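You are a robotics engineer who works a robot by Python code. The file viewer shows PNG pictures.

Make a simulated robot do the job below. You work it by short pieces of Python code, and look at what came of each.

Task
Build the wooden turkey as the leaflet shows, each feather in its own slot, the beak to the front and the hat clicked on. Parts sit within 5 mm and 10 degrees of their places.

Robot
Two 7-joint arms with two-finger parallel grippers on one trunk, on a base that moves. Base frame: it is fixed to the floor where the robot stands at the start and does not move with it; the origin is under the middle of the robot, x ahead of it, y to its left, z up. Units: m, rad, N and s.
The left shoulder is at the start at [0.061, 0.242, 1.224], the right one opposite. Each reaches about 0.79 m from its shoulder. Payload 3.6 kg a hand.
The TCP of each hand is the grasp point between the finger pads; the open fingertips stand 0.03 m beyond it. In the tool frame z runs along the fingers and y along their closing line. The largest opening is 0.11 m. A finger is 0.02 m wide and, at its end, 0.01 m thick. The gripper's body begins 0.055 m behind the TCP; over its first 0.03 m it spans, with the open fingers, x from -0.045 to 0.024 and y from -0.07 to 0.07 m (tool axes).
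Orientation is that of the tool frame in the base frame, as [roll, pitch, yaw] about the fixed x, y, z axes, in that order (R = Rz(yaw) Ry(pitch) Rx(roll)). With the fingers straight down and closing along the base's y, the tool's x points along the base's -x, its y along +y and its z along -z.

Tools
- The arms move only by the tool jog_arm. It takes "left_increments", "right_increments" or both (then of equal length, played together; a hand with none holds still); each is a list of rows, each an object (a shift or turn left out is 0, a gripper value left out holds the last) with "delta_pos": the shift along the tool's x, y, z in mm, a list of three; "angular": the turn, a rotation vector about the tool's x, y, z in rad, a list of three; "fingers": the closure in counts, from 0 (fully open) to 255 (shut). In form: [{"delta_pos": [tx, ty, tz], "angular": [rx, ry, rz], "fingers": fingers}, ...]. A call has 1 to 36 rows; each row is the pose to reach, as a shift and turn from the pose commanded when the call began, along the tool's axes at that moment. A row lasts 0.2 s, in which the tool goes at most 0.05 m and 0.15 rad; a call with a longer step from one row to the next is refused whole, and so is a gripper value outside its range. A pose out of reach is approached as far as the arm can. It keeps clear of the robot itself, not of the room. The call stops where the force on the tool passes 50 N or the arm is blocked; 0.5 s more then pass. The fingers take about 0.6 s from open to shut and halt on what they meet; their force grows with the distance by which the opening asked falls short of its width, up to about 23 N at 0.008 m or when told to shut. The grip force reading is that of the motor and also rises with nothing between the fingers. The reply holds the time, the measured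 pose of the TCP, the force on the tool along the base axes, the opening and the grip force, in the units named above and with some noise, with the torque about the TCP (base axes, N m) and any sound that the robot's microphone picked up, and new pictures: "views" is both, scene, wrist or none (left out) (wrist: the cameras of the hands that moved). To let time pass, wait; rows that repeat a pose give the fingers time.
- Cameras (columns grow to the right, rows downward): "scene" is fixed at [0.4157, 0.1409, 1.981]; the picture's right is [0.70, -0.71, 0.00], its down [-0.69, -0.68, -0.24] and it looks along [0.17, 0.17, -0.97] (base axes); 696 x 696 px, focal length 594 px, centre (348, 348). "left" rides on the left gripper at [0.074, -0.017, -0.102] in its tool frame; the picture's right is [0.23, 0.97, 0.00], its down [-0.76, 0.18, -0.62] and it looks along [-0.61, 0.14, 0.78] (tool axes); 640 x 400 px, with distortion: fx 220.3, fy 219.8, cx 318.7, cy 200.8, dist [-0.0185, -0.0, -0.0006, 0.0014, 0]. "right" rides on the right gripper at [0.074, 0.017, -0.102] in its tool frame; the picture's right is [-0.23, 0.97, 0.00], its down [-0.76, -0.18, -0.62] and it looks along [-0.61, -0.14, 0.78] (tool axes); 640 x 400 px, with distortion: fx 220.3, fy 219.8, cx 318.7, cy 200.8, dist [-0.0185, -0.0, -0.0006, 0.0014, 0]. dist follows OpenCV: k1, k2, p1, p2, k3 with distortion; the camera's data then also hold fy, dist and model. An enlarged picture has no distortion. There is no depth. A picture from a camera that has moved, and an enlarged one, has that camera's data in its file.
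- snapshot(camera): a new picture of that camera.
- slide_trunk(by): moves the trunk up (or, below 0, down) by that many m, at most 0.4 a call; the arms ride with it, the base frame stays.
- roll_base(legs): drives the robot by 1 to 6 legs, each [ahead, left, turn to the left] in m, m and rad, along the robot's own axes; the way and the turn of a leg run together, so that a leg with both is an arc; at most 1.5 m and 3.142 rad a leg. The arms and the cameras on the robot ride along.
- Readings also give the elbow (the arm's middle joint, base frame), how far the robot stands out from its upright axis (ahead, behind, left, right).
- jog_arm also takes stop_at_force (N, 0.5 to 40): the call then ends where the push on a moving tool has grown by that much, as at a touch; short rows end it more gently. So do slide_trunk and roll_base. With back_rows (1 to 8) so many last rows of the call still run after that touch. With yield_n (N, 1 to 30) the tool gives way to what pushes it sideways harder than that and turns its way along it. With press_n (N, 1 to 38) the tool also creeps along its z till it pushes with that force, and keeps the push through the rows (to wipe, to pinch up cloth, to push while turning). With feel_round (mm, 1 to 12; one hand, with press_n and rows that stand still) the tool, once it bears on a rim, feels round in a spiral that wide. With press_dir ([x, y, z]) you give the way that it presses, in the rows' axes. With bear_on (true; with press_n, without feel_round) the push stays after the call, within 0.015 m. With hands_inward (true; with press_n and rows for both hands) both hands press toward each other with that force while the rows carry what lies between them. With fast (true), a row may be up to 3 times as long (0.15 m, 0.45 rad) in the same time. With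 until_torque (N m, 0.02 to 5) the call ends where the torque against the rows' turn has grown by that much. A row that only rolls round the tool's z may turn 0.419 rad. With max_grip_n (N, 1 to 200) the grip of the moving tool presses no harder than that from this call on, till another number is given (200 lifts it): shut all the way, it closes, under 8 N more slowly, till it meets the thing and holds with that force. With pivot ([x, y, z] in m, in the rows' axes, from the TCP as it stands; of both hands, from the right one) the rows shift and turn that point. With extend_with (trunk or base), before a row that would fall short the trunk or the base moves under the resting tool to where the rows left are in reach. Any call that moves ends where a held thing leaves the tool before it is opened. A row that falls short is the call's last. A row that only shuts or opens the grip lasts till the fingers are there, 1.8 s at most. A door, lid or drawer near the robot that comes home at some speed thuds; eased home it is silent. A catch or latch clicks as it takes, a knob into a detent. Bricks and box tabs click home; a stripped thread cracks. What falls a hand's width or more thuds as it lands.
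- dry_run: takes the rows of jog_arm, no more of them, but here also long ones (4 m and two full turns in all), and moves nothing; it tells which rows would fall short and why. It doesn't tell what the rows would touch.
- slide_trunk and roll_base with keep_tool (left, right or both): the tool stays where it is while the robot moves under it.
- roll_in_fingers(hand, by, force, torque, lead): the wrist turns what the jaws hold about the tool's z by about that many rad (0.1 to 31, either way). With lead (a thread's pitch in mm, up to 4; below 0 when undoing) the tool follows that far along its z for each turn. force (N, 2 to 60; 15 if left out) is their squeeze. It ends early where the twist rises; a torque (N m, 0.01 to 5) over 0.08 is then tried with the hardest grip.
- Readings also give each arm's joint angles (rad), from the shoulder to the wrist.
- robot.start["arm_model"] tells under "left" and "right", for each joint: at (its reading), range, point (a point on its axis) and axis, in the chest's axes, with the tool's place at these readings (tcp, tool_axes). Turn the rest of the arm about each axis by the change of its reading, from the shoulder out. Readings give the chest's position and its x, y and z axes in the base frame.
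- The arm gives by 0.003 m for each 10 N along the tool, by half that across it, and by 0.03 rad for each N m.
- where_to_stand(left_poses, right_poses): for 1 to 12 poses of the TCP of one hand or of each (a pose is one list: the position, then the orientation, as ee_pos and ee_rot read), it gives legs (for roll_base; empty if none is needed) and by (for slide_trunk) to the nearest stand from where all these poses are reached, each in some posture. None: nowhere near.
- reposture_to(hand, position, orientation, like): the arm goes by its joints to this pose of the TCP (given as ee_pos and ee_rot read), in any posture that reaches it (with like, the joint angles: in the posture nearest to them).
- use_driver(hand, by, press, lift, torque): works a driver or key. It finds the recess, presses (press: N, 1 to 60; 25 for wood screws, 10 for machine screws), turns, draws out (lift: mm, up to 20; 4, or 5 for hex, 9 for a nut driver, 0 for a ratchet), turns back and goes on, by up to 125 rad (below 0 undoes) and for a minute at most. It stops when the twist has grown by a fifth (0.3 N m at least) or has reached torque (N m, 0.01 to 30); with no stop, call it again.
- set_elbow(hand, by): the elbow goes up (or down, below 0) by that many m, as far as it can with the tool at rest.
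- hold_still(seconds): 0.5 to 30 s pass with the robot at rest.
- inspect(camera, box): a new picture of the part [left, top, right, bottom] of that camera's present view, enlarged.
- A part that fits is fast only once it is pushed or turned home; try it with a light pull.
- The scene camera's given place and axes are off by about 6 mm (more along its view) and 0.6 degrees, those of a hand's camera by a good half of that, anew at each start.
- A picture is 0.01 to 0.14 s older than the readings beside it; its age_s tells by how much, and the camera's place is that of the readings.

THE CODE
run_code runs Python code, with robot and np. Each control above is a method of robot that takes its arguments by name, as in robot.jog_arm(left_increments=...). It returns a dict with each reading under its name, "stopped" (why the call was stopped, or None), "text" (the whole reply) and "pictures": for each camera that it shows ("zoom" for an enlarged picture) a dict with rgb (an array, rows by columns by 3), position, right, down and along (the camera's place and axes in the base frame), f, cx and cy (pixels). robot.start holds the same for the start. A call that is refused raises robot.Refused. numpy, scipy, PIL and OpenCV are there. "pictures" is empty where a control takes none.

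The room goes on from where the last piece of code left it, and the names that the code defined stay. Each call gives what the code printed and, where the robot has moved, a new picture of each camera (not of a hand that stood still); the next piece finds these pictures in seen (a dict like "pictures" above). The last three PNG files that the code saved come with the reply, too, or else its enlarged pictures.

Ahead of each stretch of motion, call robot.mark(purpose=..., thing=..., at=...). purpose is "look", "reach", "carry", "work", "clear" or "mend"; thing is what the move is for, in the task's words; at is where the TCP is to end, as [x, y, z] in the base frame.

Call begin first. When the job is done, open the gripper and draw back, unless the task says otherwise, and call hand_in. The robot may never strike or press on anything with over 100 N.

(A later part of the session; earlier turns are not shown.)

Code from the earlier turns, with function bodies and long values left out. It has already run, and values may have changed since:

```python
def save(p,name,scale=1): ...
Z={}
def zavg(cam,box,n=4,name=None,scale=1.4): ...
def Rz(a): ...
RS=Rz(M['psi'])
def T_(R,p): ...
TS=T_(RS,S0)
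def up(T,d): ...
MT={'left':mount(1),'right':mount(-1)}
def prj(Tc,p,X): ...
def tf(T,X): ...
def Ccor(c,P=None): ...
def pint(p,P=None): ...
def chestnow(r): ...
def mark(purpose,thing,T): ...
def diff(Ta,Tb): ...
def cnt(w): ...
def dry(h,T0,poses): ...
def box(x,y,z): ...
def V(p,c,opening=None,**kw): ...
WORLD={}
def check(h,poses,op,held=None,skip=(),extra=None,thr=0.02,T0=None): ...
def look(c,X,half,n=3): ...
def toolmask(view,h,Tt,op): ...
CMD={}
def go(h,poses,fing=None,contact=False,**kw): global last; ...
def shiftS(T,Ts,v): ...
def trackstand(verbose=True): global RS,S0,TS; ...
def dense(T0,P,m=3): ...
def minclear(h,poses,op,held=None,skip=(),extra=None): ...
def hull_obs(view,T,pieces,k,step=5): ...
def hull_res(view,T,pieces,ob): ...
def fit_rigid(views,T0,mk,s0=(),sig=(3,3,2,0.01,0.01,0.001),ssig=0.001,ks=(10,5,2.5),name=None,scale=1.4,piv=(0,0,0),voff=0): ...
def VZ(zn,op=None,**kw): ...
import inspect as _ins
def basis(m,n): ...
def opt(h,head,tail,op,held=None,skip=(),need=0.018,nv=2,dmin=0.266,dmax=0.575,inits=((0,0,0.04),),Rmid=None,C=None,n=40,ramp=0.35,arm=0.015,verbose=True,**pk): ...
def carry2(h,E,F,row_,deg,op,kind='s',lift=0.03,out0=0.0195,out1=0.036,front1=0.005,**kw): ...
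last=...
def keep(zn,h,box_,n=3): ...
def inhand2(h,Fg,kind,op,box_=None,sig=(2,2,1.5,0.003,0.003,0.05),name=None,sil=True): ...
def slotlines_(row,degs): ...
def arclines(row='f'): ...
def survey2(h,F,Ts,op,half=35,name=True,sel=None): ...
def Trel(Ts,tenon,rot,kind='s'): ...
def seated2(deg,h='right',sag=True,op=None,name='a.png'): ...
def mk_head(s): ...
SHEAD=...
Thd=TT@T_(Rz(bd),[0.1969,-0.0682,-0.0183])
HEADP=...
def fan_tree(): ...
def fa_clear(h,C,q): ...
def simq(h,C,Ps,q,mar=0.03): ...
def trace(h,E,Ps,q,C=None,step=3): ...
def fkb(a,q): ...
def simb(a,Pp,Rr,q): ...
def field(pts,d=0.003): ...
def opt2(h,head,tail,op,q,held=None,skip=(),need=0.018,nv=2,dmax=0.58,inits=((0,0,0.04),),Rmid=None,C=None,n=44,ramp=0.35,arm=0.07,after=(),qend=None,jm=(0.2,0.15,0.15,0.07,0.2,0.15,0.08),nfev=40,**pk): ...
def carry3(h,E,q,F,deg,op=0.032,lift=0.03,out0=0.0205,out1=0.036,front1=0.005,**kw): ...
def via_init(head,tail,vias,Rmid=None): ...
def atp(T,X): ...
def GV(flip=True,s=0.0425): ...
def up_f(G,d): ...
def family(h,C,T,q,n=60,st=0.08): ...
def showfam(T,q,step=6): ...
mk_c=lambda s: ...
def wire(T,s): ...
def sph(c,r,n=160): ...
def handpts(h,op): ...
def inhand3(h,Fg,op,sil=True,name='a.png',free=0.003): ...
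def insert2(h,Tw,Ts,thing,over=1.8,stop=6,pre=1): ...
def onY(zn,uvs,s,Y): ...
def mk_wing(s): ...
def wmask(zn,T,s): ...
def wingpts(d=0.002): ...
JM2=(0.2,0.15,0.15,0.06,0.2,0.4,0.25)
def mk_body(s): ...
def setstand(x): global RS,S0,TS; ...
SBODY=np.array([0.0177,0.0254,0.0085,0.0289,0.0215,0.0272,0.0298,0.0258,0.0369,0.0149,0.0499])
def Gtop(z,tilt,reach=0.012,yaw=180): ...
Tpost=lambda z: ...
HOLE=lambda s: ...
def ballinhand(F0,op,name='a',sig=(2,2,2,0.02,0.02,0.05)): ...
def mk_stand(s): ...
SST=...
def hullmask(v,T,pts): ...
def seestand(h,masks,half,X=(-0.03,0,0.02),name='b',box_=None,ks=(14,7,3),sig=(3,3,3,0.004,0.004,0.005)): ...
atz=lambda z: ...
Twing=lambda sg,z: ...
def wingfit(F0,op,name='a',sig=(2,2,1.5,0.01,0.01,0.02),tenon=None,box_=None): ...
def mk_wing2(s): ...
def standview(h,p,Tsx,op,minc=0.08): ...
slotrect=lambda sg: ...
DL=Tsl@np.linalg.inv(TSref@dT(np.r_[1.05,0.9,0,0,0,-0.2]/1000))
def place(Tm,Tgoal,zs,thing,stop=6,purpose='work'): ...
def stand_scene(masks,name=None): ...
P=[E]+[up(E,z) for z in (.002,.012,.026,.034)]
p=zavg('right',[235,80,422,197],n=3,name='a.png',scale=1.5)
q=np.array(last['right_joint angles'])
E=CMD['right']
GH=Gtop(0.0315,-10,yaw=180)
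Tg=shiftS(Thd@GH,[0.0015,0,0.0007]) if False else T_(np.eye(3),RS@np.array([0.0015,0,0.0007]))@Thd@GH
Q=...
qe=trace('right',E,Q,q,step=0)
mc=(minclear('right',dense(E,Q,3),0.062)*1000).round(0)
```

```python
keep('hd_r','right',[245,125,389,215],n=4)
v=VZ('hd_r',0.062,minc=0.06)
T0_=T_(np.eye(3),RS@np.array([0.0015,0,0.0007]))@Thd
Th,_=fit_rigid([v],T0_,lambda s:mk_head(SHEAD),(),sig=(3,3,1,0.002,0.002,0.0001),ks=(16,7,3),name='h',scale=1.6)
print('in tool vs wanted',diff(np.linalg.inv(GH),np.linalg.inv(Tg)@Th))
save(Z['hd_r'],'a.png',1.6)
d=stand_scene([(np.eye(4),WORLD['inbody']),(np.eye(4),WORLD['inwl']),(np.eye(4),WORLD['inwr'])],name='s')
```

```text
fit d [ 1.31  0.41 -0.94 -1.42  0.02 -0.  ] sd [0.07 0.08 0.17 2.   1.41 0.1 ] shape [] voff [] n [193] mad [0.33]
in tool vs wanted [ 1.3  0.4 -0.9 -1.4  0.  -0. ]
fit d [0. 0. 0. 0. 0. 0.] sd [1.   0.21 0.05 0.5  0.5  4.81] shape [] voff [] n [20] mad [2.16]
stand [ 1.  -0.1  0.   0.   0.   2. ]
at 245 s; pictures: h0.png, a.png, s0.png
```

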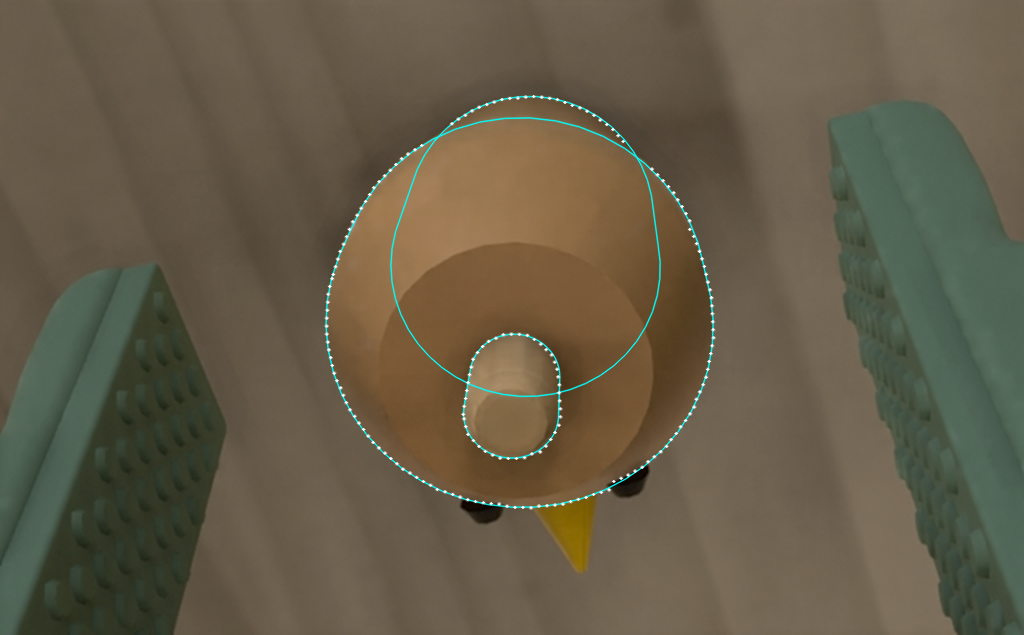

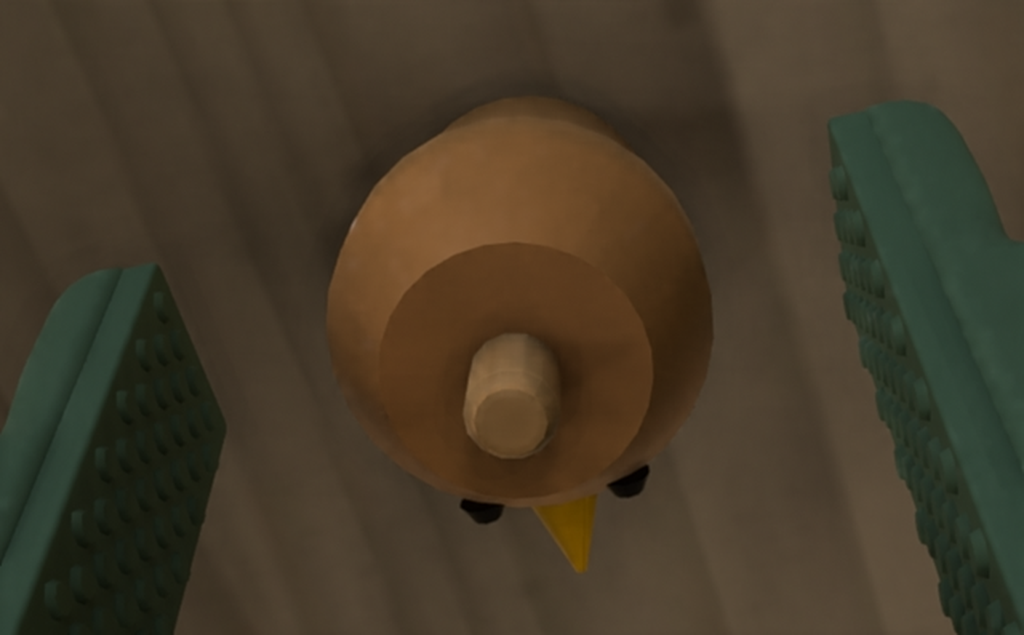

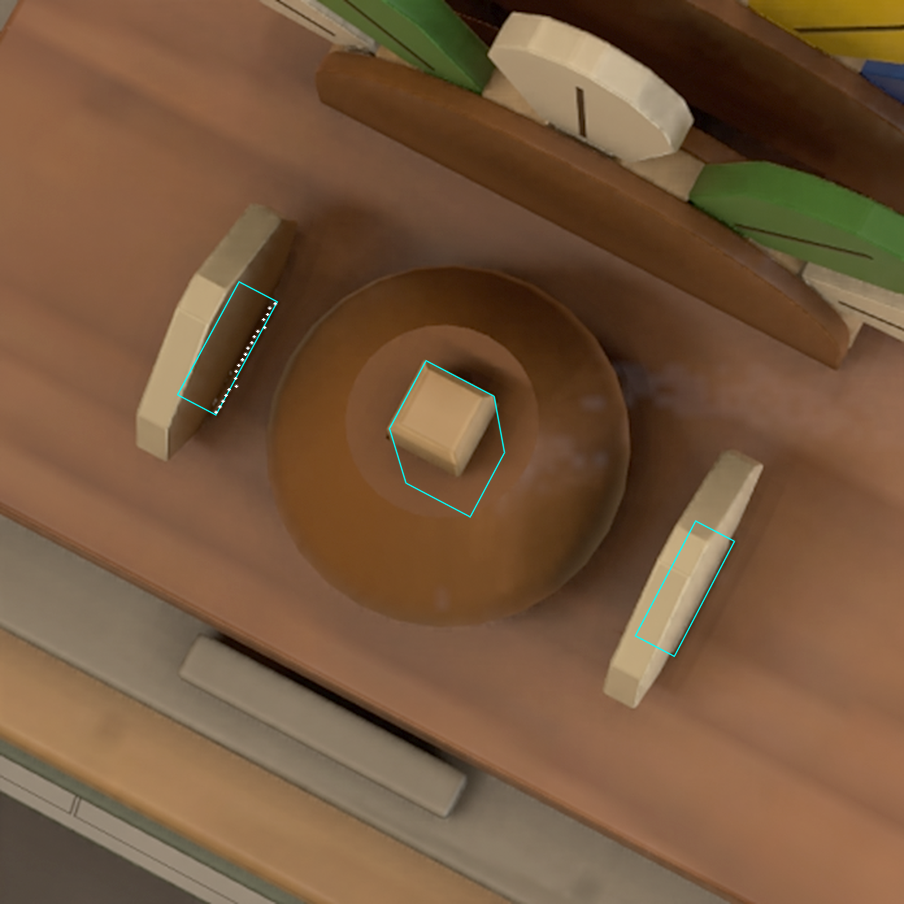

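```python
def onz(v,T,uv,z):
    p=pint(v['p']); Tc=np.linalg.inv(T)@v['Tc']; d=Tc[:3,:3]@np.array([(uv[0]-p['cx'])/p['f'],(uv[1]-p['cy'])/p['f'],1]); o=Tc[:3,3]; return o+d*(z-o[2])/d[2]
def face(v,T,zb=0.030,ze=0.038):
    a=v['p']['rgb'].astype(float); R_,G_,B_=a[...,0],a[...,1],a[...,2]
    m=((B_<0.3*R_)&(G_>0.68*R_)&(R_>40)).astype(np.uint8); c=prj(v['Tc'],pint(v['p']),tf(T,[[0.024,0,zb]]))[0]; rad=np.linalg.norm(c-prj(v['Tc'],pint(v['p']),tf(T,[[0.024,0.012,zb]]))[0])
    yy,xx=np.nonzero(m); k=np.hypot(xx-c[0],yy-c[1])<rad; X=np.array([onz(v,T,uv,zb) for uv in zip(xx[k],yy[k])]); rr=np.hypot(X[:,0],X[:,1])
    out=[]
    for lo,hi in((0.022,0.025),(0.025,0.027),(0.027,0.034)):
        s=(rr>lo)&(rr<=hi)
        if s.any(): out.append(np.degrees(np.arctan2(X[s,1].mean(),X[s,0].mean())))
    print('beak yaw',np.round(out,2),'rmax %.1f'%(rr.max()*1000)); return out
face(v,Th)
for uv in ((482/1.6,514/1.6),(630/1.6,484/1.6)):
    X=onz(v,Th,uv,0.038); print((X*1000).round(1),np.degrees(np.arctan2(X[1],X[0])).round(1))
```

```text
beak yaw [-0.07 -0.15 -0.15] rmax 29.3
[16.6 -7.3 38. ] -23.7
[16.3  7.4 38. ] 24.3
at 245 s; pictures: none, as the robot has not moved
```

```python
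E=CMD['right']; Tg2=Th@GH; P=[up(Tg2,0.004),Tg2,Tg2]
mark('reach','head',Tg2); r=go('right',P,{0:cnt(0.048),2:255},contact=True)
keep('hd_g','right',[245,115,389,205],n=4)
v=VZ('hd_g',last['right_opening'],minc=0.06)
Th2,_=fit_rigid([v],Th,lambda s:mk_head(SHEAD),(),sig=(2,2,1.5,0.02,0.02,0.0001),ks=(16,7,3),name='h',scale=1.6,piv=(0,0,0.03))
print('in tool vs wanted',diff(np.linalg.inv(GH),np.linalg.inv(CMD['right'])@Th2)); face(v,Th2)
```

```text
t 246.1 stop None pos [0.7284, 0.2696, 0.9396] F [0.1, -0.1, 0.7] Tq [0.02, 0.02, -0.01] open 0.0347 grip 22.7 q [1.293, 0.333, -0.97, 0.817, 1.669, -2.217, 0.152]
    ["right joints allow a turn about the tool's z of: [2.793, -3.142]"]
   F tool [ 0.2 -0.1 -0.7]
   reading - estimate: ee [ 1.2  0.6 -1.4 -1.7  3.4 -1.6] cam [ 0.3 -0.6 -0.8 -1.   3.1 -1. ] fk [-0.2  2.8 -1.8 -0.4  2.8 -3.4]
fit d [ 0.27 -0.34 -0.32  0.99  3.39 -0.  ] sd [0.08 0.04 0.2  1.99 1.92 0.1 ] shape [] voff [] n [147] mad [0.33]
in tool vs wanted [ 0.2 -0.3 -0.3  1.   3.4 -0. ]
beak yaw [1.09] rmax 23.1
at 246 s; pictures: scene, right, h0.png
```

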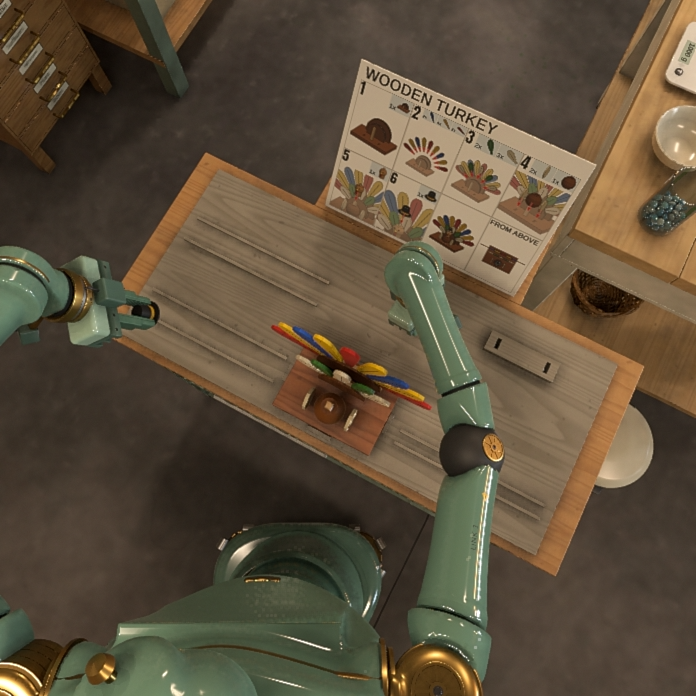

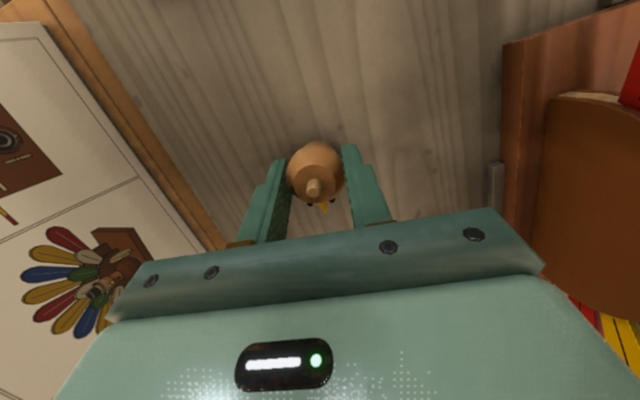

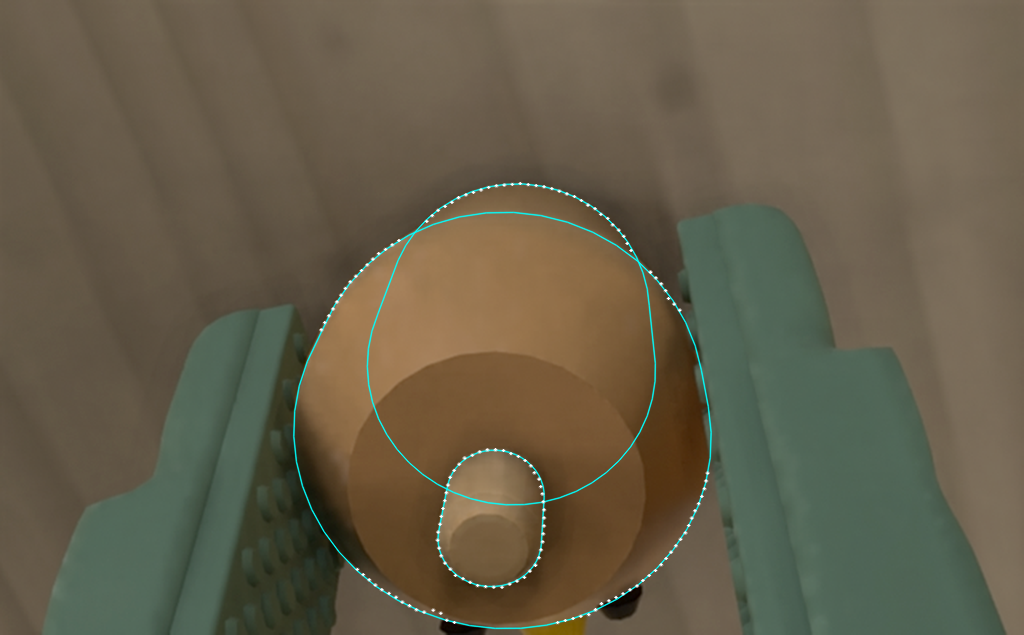

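```python
keep('hd_g','right',[243,130,387,220],n=4)
v=VZ('hd_g',last['right_opening'],minc=0.06)
Th2,_=fit_rigid([v],Th2,lambda s:mk_head(SHEAD),(),sig=(2,2,1.5,0.02,0.02,0.0001),ks=(10,5,3),name='h',scale=1.6,piv=(0,0,0.03))
yw=np.mean(face(v,Th2)[1:]); Th2=Th2@T_(Rz(np.radians(yw)),[0,0,0]); E=CMD['right']; F=np.linalg.inv(E)@Th2
print('in tool vs wanted',diff(np.linalg.inv(GH),F))
q=np.array(last['right_joint angles']); C=chestnow(last); held=tf(F,HEADP); Fi=np.linalg.inv(F)
Thg=Tpost(0.05)@T_(Rz(np.pi),[0,0,0]); Tp=up(Thg,0.021)@Fi
Q=opt2('right',[E,up(E,0.02)],[up(Tp,0.035),up(Tp,0.012),Tp],0.035,q,held=held,skip=('head',),need=0.03,nv=3,n=80,dmax=0.575,arm=0.088,jm=JM2,after=[Thg@Fi],ramp=0.3,
       inits=([(0.0,0,0.13),(0.0,0,0.2),(-0.03,0,0.12)],[(0.03,-0.06,0.08),(0.0,-0.12,0.14),(-0.04,-0.06,0.06)]))
qe=trace('right',E,Q,q,step=2); mc=(minclear('right',dense(E,Q,3),0.035,held,skip=('head',))*1000).round(0); print(mc); dry('right',E,Q+[Thg@Fi])
```

```text
fit d [ 0.02 -0.02 -0.09 -0.07  0.27 -0.  ] sd [0.08 0.04 0.19 2.02 1.93 0.1 ] shape [] voff [] n [158] mad [0.35]
beak yaw [-1.18 -0.44 -0.14] rmax 29.4
in tool vs wanted [ 0.2 -0.3 -0.4  0.9  3.7 -5.1]
opt 28.9 rows 16.1 L 0.471 turn 1.86 wrist 0.368..0.576 short 0.0006 arm 0.085 margins [1.42 0.73 1.34 0.49 0.5  0.39 2.5 ] qend [ 1.27  0.49 -1.2   1.98  2.07 -2.46 -0.38]
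opt 29.6 rows 16.3 L 0.480 turn 1.89 wrist 0.324..0.576 short 0.0003 arm 0.085 margins [1.52 0.73 1.34 0.31 0.56 0.39 2.57] qend [ 1.27  0.49 -1.2   1.98  2.07 -2.46 -0.38]
rows 18 err 0.0000 margin [1.43 0.75 1.35 0.49 0.5  0.39 2.51] arm axis to fan 0.091 max step 0.19
   [ 0.197 -0.064  0.04 ] [ 1.3   0.35 -0.97  0.85  1.68 -2.24  0.14] elbow [-0.01 -0.23  0.22] fan 0.091
   [ 0.194 -0.058  0.07 ] [ 1.29  0.42 -0.95  1.06  1.69 -2.27  0.05] elbow [-0.01 -0.25  0.22] fan 0.106
   [ 0.192 -0.051  0.096] [ 1.27  0.48 -0.92  1.25  1.66 -2.24 -0.15] elbow [-0.01 -0.27  0.22] fan 0.118
   [ 0.183 -0.045  0.125] [ 1.26  0.54 -0.88  1.42  1.65 -2.21 -0.35] elbow [-0.01 -0.29  0.22] fan 0.134
   [ 0.157 -0.042  0.165] [ 1.27  0.6  -0.84  1.6   1.75 -2.25 -0.49] elbow [-0.   -0.31  0.22] fan 0.162
   [ 0.099 -0.043  0.224] [ 1.4   0.67 -0.89  1.79  2.08 -2.38 -0.45] elbow [ 0.   -0.33  0.26] fan 0.213
   [ 0.02  -0.042  0.245] [ 1.54  0.69 -1.01  1.98  2.36 -2.42 -0.36] elbow [ 0.01 -0.33  0.29] fan 0.243
   [-0.023 -0.012  0.176] [ 1.48  0.55 -1.17  2.01  2.3  -2.46 -0.31] elbow [ 0.01 -0.29  0.27] fan 0.184
   [-0.032 -0.     0.126] [ 1.37  0.49 -1.21  1.99  2.18 -2.47 -0.33] elbow [-0.   -0.27  0.23] fan 0.144
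   [-0.032 -0.     0.117] [ 1.34  0.49 -1.21  1.99  2.15 -2.47 -0.34] elbow [-0.   -0.27  0.23] fan 0.138
[30. 30. 30. 30. 30. 30. 30. 30. 30. 30. 30. 30. 30. 30. 30. 30. 30. 30. 30. 30. 30. 30. 30. 30. 30. 30. 30. 30. 30. 30. 30. 30. 30. 30. 29. 30. 27. 26. 29. 26. 29. 30. 30. 29. 26. 27. 29. 29. 27.
 20. 14. 11.  8.  5.]
dry 19 every row is in reach
at 246 s; pictures: scene, h0.png
```

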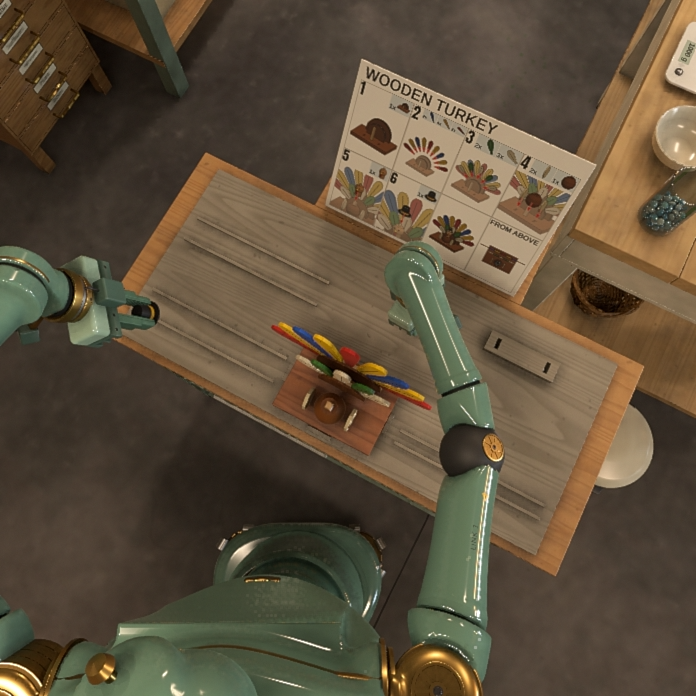

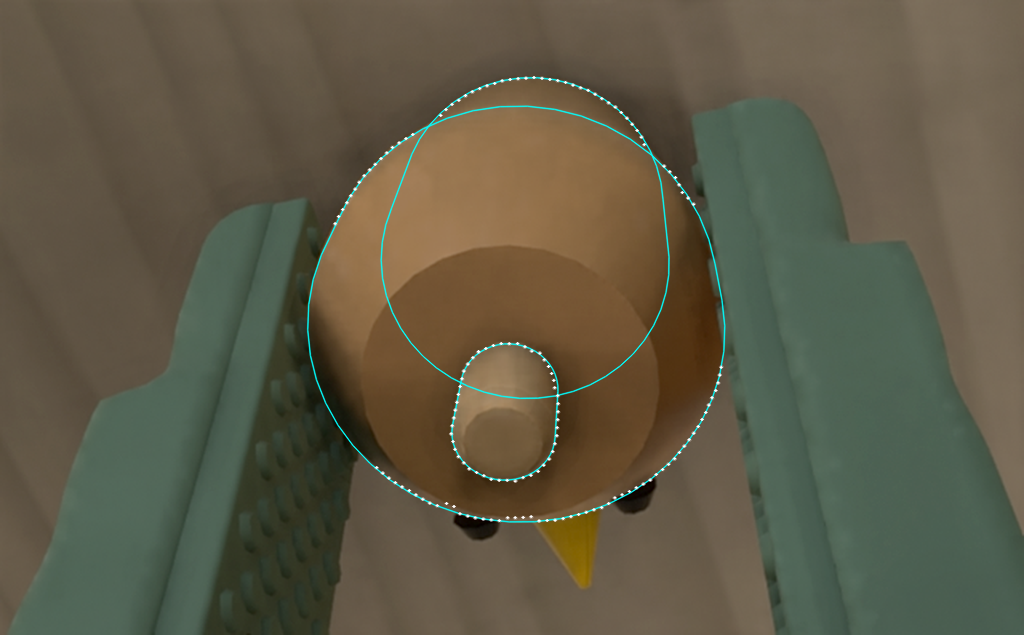

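```python
check('right',[Thg@Fi],0.035,skip=('head',),thr=0.03)
mark('carry','head',Q[-1]); r=go('right',Q)
WORLD.pop('head')
print('pred',qe.round(2))
p=look('left',tf(Tpost(0.07),[[0,0,0]]),54); save(p,'b.png',1.5)
p=zavg('right',[200,90,440,240],n=3,name='a.png',scale=1.5)
```

```text
clear(1 rows) 0:fing-post 11,cam-in0 25
t 250.1 stop None pos [0.4899, 0.2628, 1.0291] F [-0.1, -0.5, -0.4] Tq [0.02, -0.01, -0.03] open 0.0347 grip 23.4 q [1.365, 0.497, -1.243, 1.99, 2.135, -2.423, -0.363]
    ["right joints allow a turn about the tool's z of: [3.665, -2.793]"]
   F tool [-0.3  0.4  0.4]
   reading - estimate: ee [-0.8  0.4 -1.1 -2.   2.7  0. ] cam [ 0.7  1.  -0.2 -1.9  0.9 -1. ] fk [ 0.9  0.7 -1.6 -2.8  0.8 -0.7]
pred [ 1.34  0.49 -1.21  1.99  2.15 -2.47 -0.34]
at 250 s; pictures: scene, right, b.png, a.png
```

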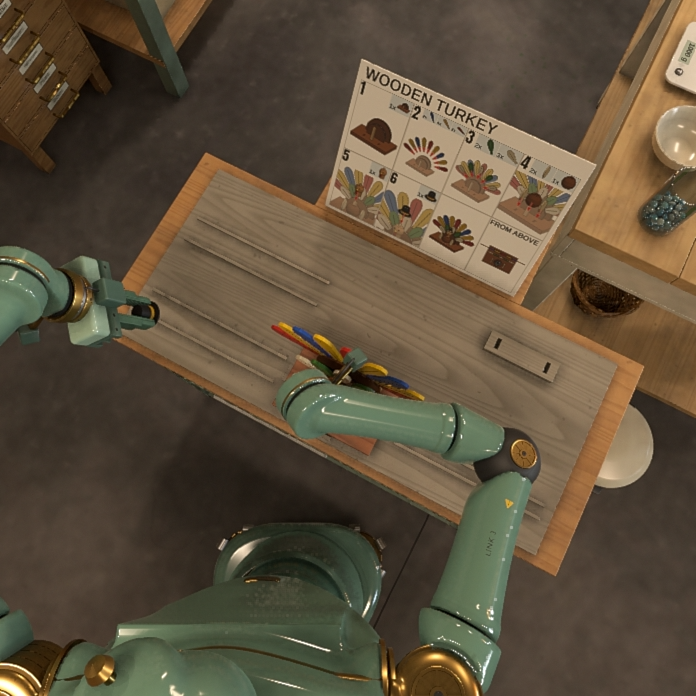

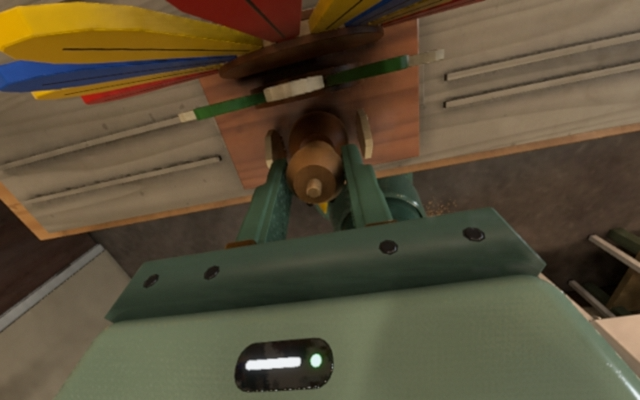

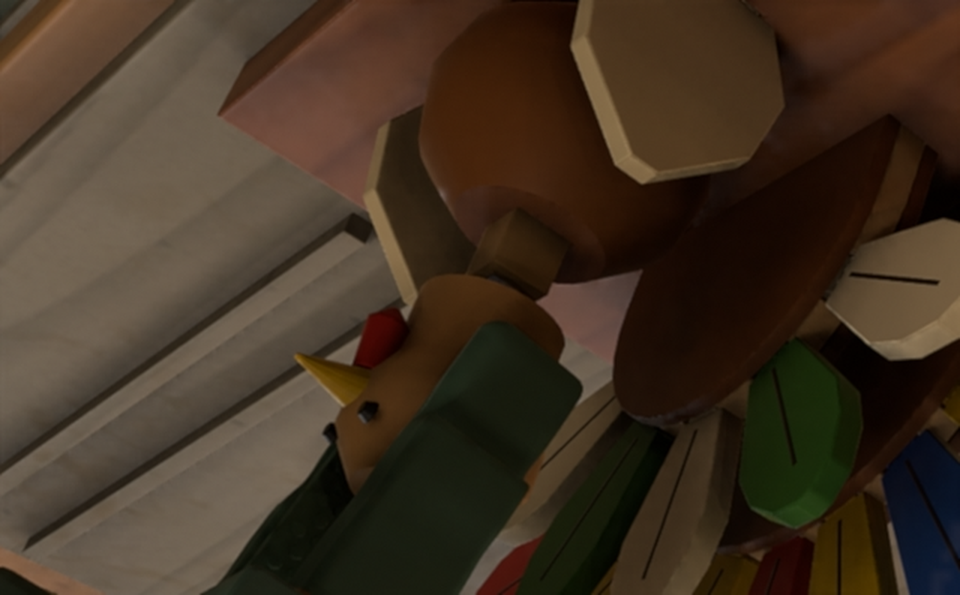

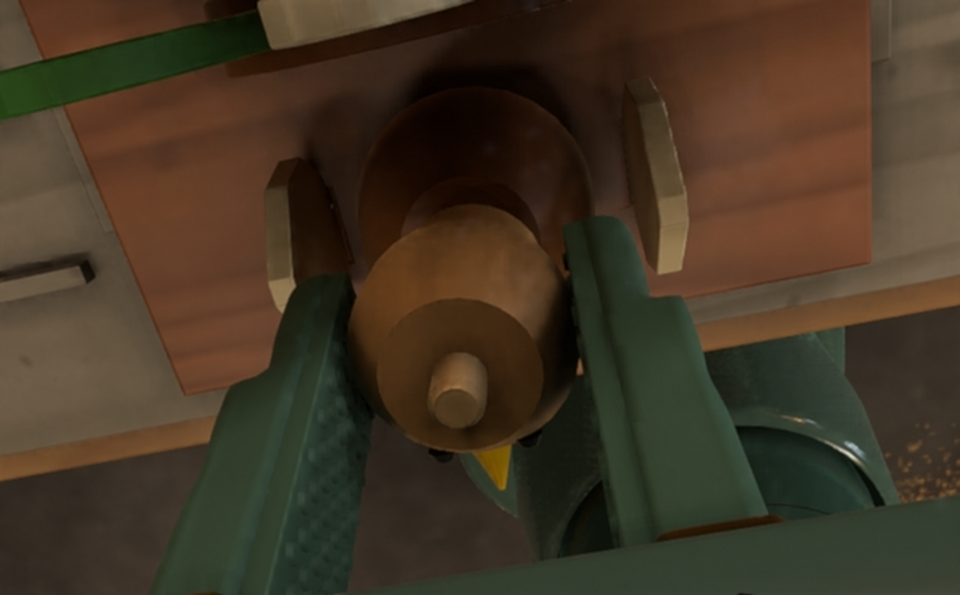

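```python
print(SST)
I4=np.eye(4); Thr=CMD['right']@F
BIGW=lambda sg:tf(Twing(sg,0),box((-.024,.024),(-.006,.006),(0,.054)))
FAN=tf(TS,box((0.008,0.06),(-.17,.17),(0.0,0.19)))
msk=[(I4,WORLD['inbody']),(I4,BIGW(1)),(I4,BIGW(-1)),(Thr,HEADP),(I4,tf(TS,box((0.012,0.03),(-.11,.11),(0.0,0.125)))),(I4,tf(TS,box((0.04,0.056),(-.18,.18),(0.0,0.19))))]
Tsr,vs=seestand('right',msk,0,box_=[190,70,446,230],name='b')
print('stand in right chain',diff(TS,Tsr),' head vs goal',diff(Tsr@np.linalg.inv(TS)@Thg,Thr))
Tsl2,vsl=seestand('left',[(I4,WORLD['inbody']),(I4,BIGW(1)),(I4,BIGW(-1)),(DL@Thr,HEADP)]+msk[4:5],80,name='c')
print('left: vs DL@TS',diff(DL@TS,Tsl2))
```

```text
[-0.03    0.0419  0.0104  0.0035 -0.03    0.0059  0.066 ]
fit d [0. 0. 0. 0. 0. 0.] sd [3. 3. 3. 4. 4. 5.] shape [] voff [] n [0] mad [nan]
stand in right chain [-0. -0.  0.  0.  0.  0.]  head vs goal [ 0.1  0.4 21.2  0.5  0.4  0.5]
fit d [0. 0. 0. 0. 0. 0.] sd [3. 3. 3. 4. 4. 5.] shape [] voff [] n [0] mad [nan]
left: vs DL@TS [-1.3 -0.7  0.5 -0.2  0.7 -0.8]
at 250 s; pictures: b0.png, c0.png
```

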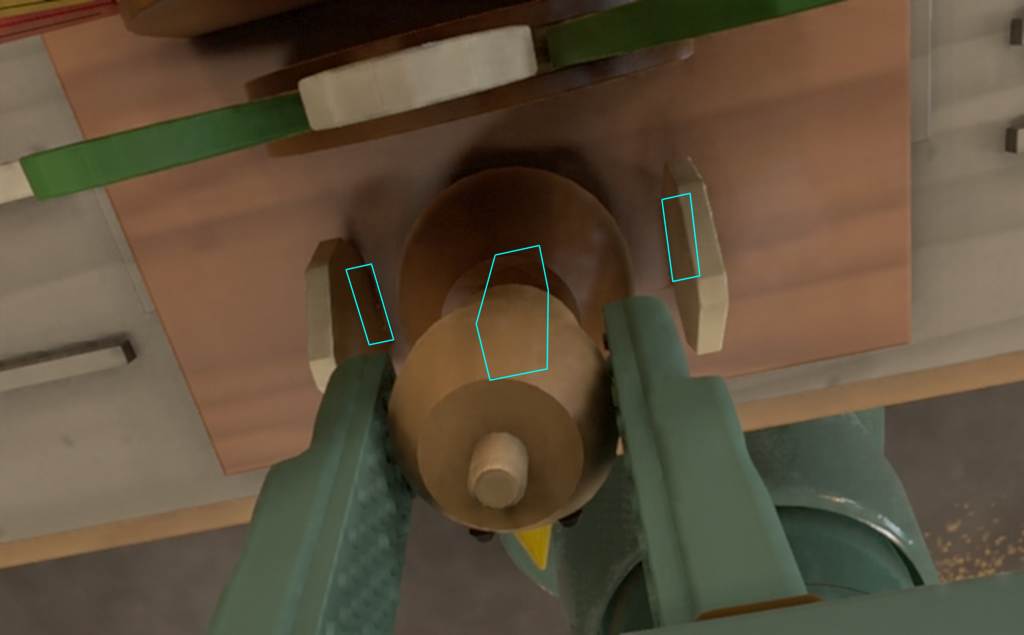

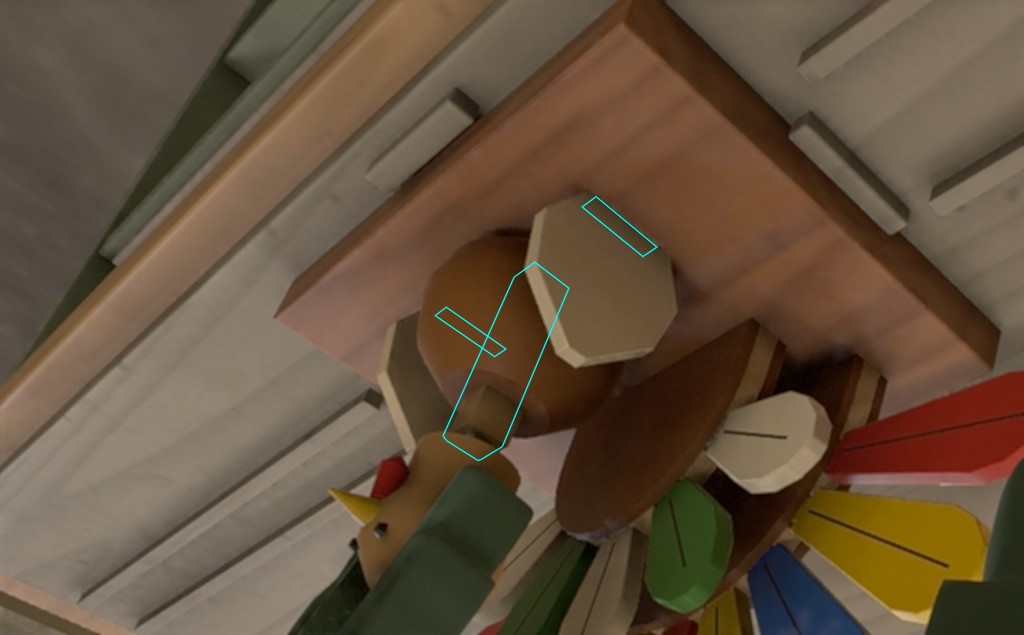

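```python
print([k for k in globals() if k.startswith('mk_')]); Pl=(WORLD['plate']-TS[:3,3])@TS[:3,:3]; print(Pl.min(0),Pl.max(0))
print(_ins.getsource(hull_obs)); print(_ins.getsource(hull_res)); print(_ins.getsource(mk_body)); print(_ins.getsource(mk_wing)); print(SBODY); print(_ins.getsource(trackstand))
```

```text
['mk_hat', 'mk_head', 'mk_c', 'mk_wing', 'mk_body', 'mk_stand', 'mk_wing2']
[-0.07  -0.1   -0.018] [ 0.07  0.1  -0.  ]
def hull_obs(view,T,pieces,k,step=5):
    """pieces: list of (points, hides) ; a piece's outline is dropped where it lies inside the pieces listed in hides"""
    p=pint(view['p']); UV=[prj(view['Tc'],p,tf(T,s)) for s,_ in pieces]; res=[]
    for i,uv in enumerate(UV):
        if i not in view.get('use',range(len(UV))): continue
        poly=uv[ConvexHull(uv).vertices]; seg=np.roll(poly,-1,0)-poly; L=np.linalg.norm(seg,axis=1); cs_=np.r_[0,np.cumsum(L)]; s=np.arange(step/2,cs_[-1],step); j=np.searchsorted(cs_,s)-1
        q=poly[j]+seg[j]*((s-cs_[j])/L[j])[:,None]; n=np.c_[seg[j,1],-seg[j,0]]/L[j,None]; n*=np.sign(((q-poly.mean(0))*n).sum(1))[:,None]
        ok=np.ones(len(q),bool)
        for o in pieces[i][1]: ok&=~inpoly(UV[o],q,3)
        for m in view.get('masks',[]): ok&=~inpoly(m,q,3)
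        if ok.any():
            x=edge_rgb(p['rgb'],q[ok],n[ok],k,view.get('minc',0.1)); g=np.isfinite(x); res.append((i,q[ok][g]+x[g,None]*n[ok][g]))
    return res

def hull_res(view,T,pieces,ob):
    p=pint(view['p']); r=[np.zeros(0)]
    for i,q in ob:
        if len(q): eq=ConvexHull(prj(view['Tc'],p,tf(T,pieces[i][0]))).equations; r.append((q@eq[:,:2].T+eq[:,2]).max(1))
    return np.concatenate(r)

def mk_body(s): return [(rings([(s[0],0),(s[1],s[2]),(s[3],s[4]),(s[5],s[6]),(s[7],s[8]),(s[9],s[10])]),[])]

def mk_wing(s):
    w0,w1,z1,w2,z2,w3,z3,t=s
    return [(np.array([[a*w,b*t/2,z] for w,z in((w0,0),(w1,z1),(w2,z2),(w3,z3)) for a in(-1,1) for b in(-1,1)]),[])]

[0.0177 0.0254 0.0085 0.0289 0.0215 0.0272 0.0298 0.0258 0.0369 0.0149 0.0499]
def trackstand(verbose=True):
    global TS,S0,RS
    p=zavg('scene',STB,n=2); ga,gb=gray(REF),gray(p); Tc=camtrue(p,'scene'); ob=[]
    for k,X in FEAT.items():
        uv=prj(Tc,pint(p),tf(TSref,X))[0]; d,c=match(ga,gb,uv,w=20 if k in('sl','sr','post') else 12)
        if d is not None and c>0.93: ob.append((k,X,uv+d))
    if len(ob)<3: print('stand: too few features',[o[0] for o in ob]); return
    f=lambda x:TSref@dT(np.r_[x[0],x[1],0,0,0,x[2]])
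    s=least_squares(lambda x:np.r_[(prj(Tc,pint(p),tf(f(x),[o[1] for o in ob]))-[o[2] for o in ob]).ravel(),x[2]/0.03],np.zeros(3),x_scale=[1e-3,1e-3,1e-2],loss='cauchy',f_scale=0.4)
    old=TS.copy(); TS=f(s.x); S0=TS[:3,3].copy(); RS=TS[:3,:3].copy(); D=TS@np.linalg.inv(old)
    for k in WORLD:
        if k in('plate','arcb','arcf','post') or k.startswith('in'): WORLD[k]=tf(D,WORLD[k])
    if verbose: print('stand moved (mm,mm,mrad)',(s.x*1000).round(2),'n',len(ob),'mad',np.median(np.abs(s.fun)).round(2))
at 250 s; pictures: none, as the robot has not moved
```

```python
def mk_plate(s): return [(box((s[0],s[1]),(-s[2],s[3]),(-0.018,0)),[])]
SPL=np.array([-0.07,0.07,0.1,0.1])
mskp=lambda D:[(D,WORLD['inbody']),(D,BIGW(1)),(D,BIGW(-1)),(D@Thr,HEADP)]+[(D,WORLD[k]) for k in WORLD if k.startswith('in') and k not in('inbody','inwl','inwr')]+[(D,WORLD['arcb']),(D,WORLD['arcf'])]
vl=V(zavg('left',[250,20,490,170],n=3),'left',0.0243,minc=0.06); vl['Tc']=CMD['left']@MT['left']@Ccor('left')
uv=prj(vl['Tc'],pint(vl['p']),tf(TS,box((-.07,.07),(-.1,.1),(-0.018,0)))); print(uv.round(0))
vl=V(look('left',tf(TS,[[-0.02,0.0,0]]),90),'left',0.0243,minc=0.06); vl['Tc']=CMD['left']@MT['left']@Ccor('left')
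vl['masks']+= [hullmask(vl,T,q_) for T,q_ in mskp(DL)]
vsc=V(look('scene',tf(TS,[[0,0,0]]),75,n=3),'scene',minc=0.06)
Tl,spl_=fit_rigid([vl],DL@TS,mk_plate,SPL,sig=(0.01,0.01,0.01,1e-4,1e-4,1e-4),ssig=0.002,ks=(10,5,3),name='c',scale=1.6)
vr=V(zavg('right',[180,45,450,214],n=4),'right',0.0347,minc=0.06); vr['Tc']=CMD['right']@MT['right']@Ccor('right')
vr['masks']+= [hullmask(vr,T,q_) for T,q_ in mskp(I4)]
Tsr,_=fit_rigid([vr],TS,lambda s:mk_plate(SPL),(),sig=(3,3,3,0.004,0.004,0.005),ks=(12,6,3),name='b',scale=1.6,piv=(-0.03,0,0.066))
```

```text
[[-192.  266.]
 [-201.  282.]
 [ -46.  139.]
 [ -54.  158.]
 [ -45.  363.]
 [ -50.  378.]
 [ 105.  287.]
 [ 101.  304.]]
fit d [ 0.  0. -0.  0.  0. -0.] sd [0.01 0.01 0.01 0.1  0.1  0.1 ] shape [-69.97  70.22  99.02  99.18] voff [] n [130] mad [0.27]
fit d [-0.8   0.78 -0.99  0.92  1.12  1.  ] sd [0.37 0.43 0.19 3.97 3.4  1.77] shape [] voff [] n [117] mad [0.11]
at 250 s; pictures: c0.png, b0.png
```

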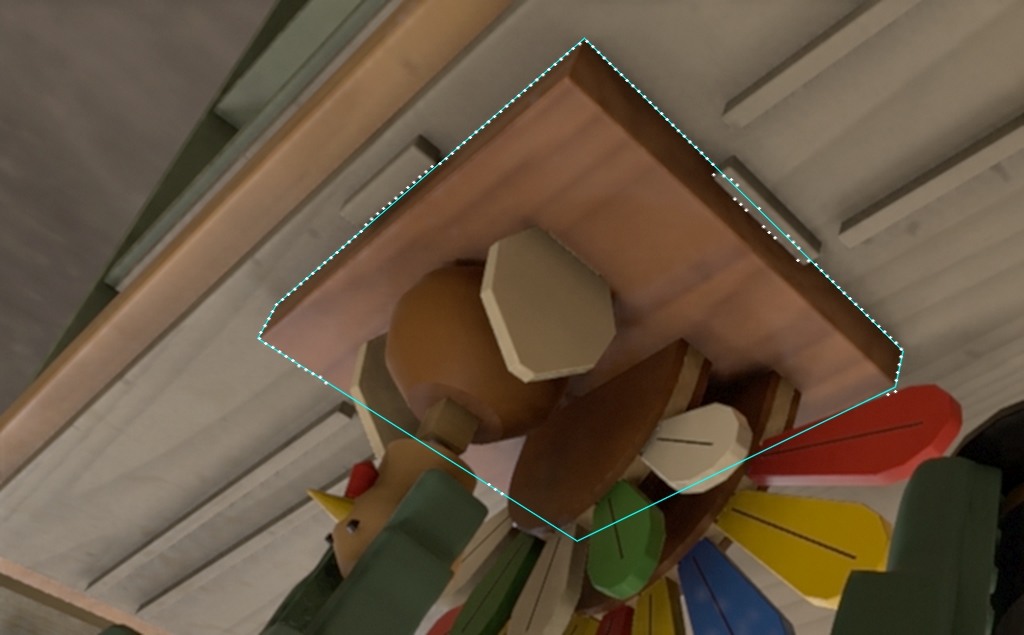

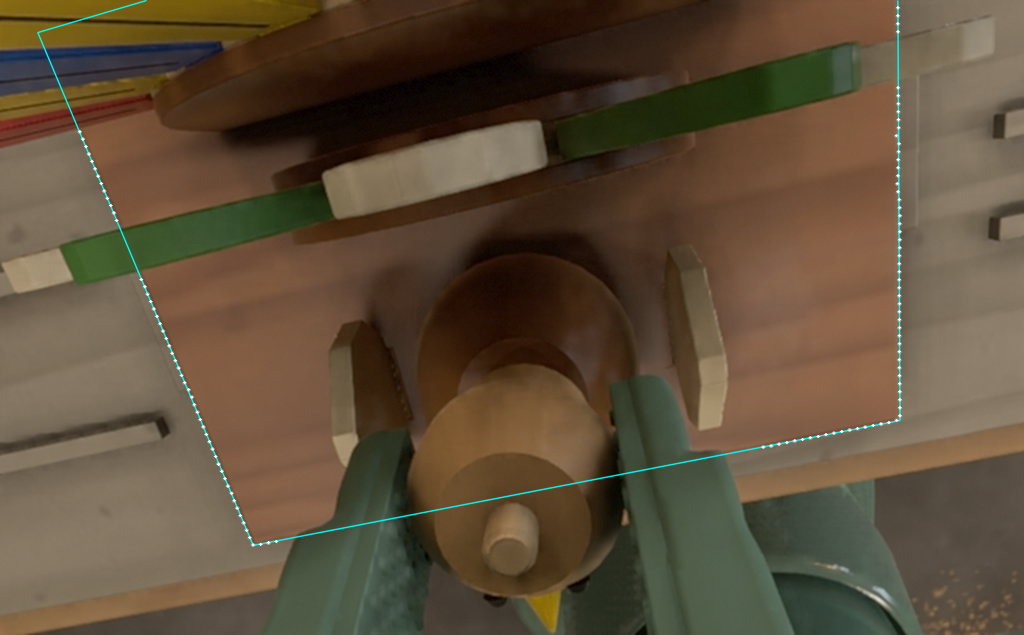

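```python
res_={}
pl=look('left',tf(Tpost(0.075),[[0,0,0]]),54,n=5); pr=zavg('right',[243,130,387,220],n=4)
for nm,spl2 in (('nom',SPL),('left',np.array([-0.07,0.07,0.0992,0.0992]))):
    Tsr,_=fit_rigid([vr],TS,lambda s:mk_plate(spl2),(),sig=(3,3,3,0.004,0.004,0.005),ks=(12,6,3),piv=(-0.03,0,0.066))
    Dw=TS@np.linalg.inv(Tsr); print(nm,'wrist only',diff(Thg,Dw@Thr))
    v1=standview('right',pr,Tsr,0.0347,minc=0.06); v2=standview('left',pl,DL@TS,0.0243,minc=0.05)
    toolmask(v2,'right',Dw@CMD['right'],0.0347)
    v2['masks']+=[hullmask(v2,Dw@Thr,box((0.0135,0.031),(-.005,.005),(0.009,0.036))),hullmask(v2,Dw@Thr,box((0.014,0.019),(-.011,-.004),(0.035,0.042)))]
    v2['extra']=[tf(Tpost(0),[[a*.0059,b*.0059,0.05],[a*.0059,b*.0059,0.0645]]) for a,b in((-1,-1),(-1,1),(1,1))]+[tf(Dw@Thr,[[0.0293,0,0.030],[0.025,0,0.030]])]
    Thm,_=fit_rigid([v1,v2],Dw@Thr,lambda s:mk_head(SHEAD),(),sig=(2,2,2,0.01,0.01,0.0001),ks=(10,5,3),name='h',scale=1.6,piv=(0,0,0.03))
    print('joint',diff(Thg,Thm)); res_[nm]=Thm
```

```text
fit d [-0.8   0.78 -0.99  0.92  1.12  1.  ] sd [0.37 0.43 0.19 3.97 3.4  1.77] shape [] voff [] n [117] mad [0.11]
nom wrist only [-0.7  1.1 22.2  1.4  1.5 -0.5]
fit d [ 0.01  0.06 -0.01  0.34 -0.15 -0.  ] sd [0.05 0.03 0.11 1.9  1.7  0.1 ] shape [] voff [] n [157, 27] mad [0.35, 0.35]
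joint [-0.7  1.2 22.2  1.7  1.4 -0.5]
fit d [-0.07  0.64  0.85  0.81  0.85  0.94] sd [0.36 0.41 0.19 3.87 3.32 1.76] shape [] voff [] n [115] mad [0.1]
left wrist only [ 0.   1.  20.4  1.3  1.2 -0.5]
fit d [-0.42  0.21  1.06 -0.97 -4.79  0.  ] sd [0.07 0.04 0.17 1.9  1.97 0.1 ] shape [] voff [] n [157, 25] mad [0.55, 1.56]
joint [-0.2  1.2 21.4  0.3 -3.5 -0.5]
at 250 s; pictures: h0.png, h1.png
```

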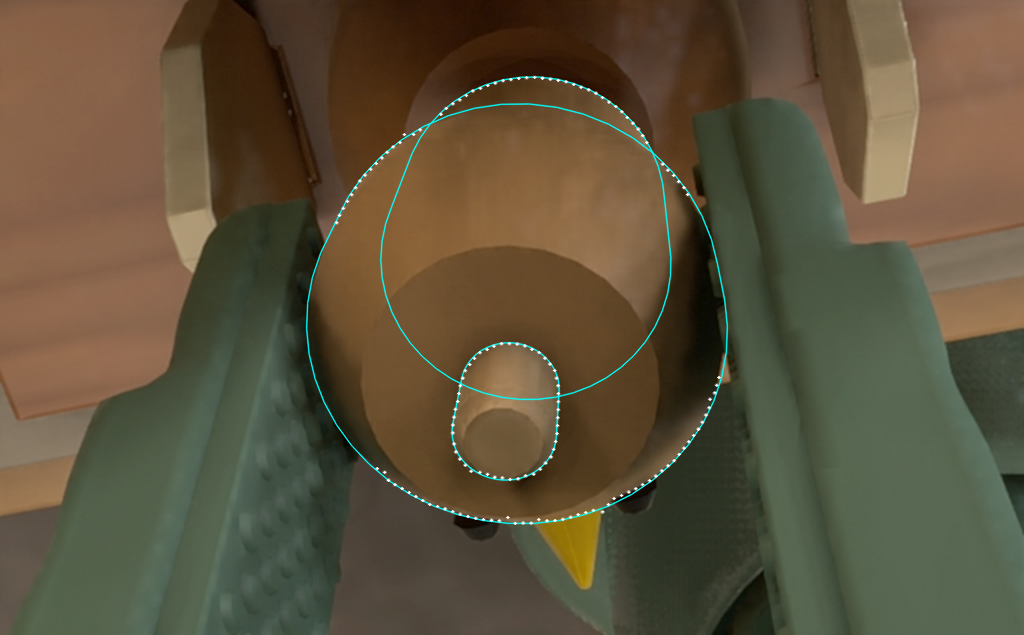

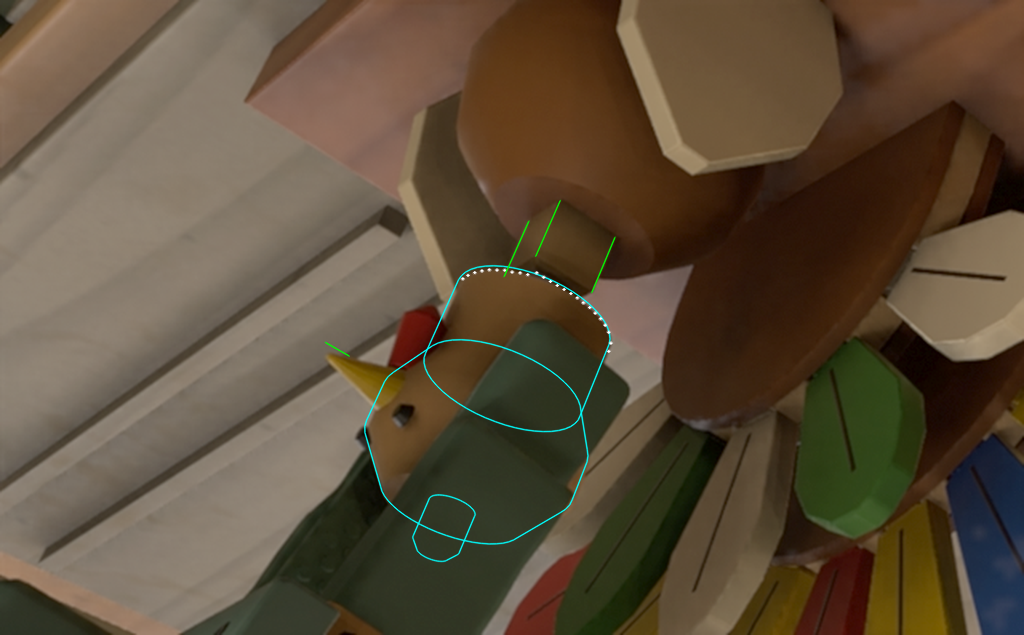

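```python
Thm=res_['nom']
r,Fm=place(Thm,Thg,(0.0192,0.017,0.014,0.010,0.005,0.001,-0.0015),'head',stop=7)
p=look('left',tf(Tpost(0.06),[[0,0,0]]),54); save(p,'b.png',1.5)
```

```text
t 251.8 stop None pos [0.4893, 0.2643, 1.0065] F [1.0, -1.1, 5.6] Tq [0.02, -0.08, -0.04] open 0.0347 grip 22.5 q [1.297, 0.49, -1.239, 1.986, 2.046, -2.403, -0.393]
    ["right joints allow a turn about the tool's z of: [3.665, -2.793]"]
   F tool [ 1.6  1.3 -5.4]
   reading - estimate: ee [-0.2 -0.1 -2.1 -0.7  7.1  0.2] cam [-0.5  0.4 -2.4 -2.8  5.6 -1. ] fk [-1.4 -0.1 -3.2 -1.   6.   0.9]
   part on goal (reading) [0.4 0.2 0.6 1.7 6.4 0.1] force [ 0.6 -1.3  5.6]
at 252 s; pictures: scene, right, b.png
```

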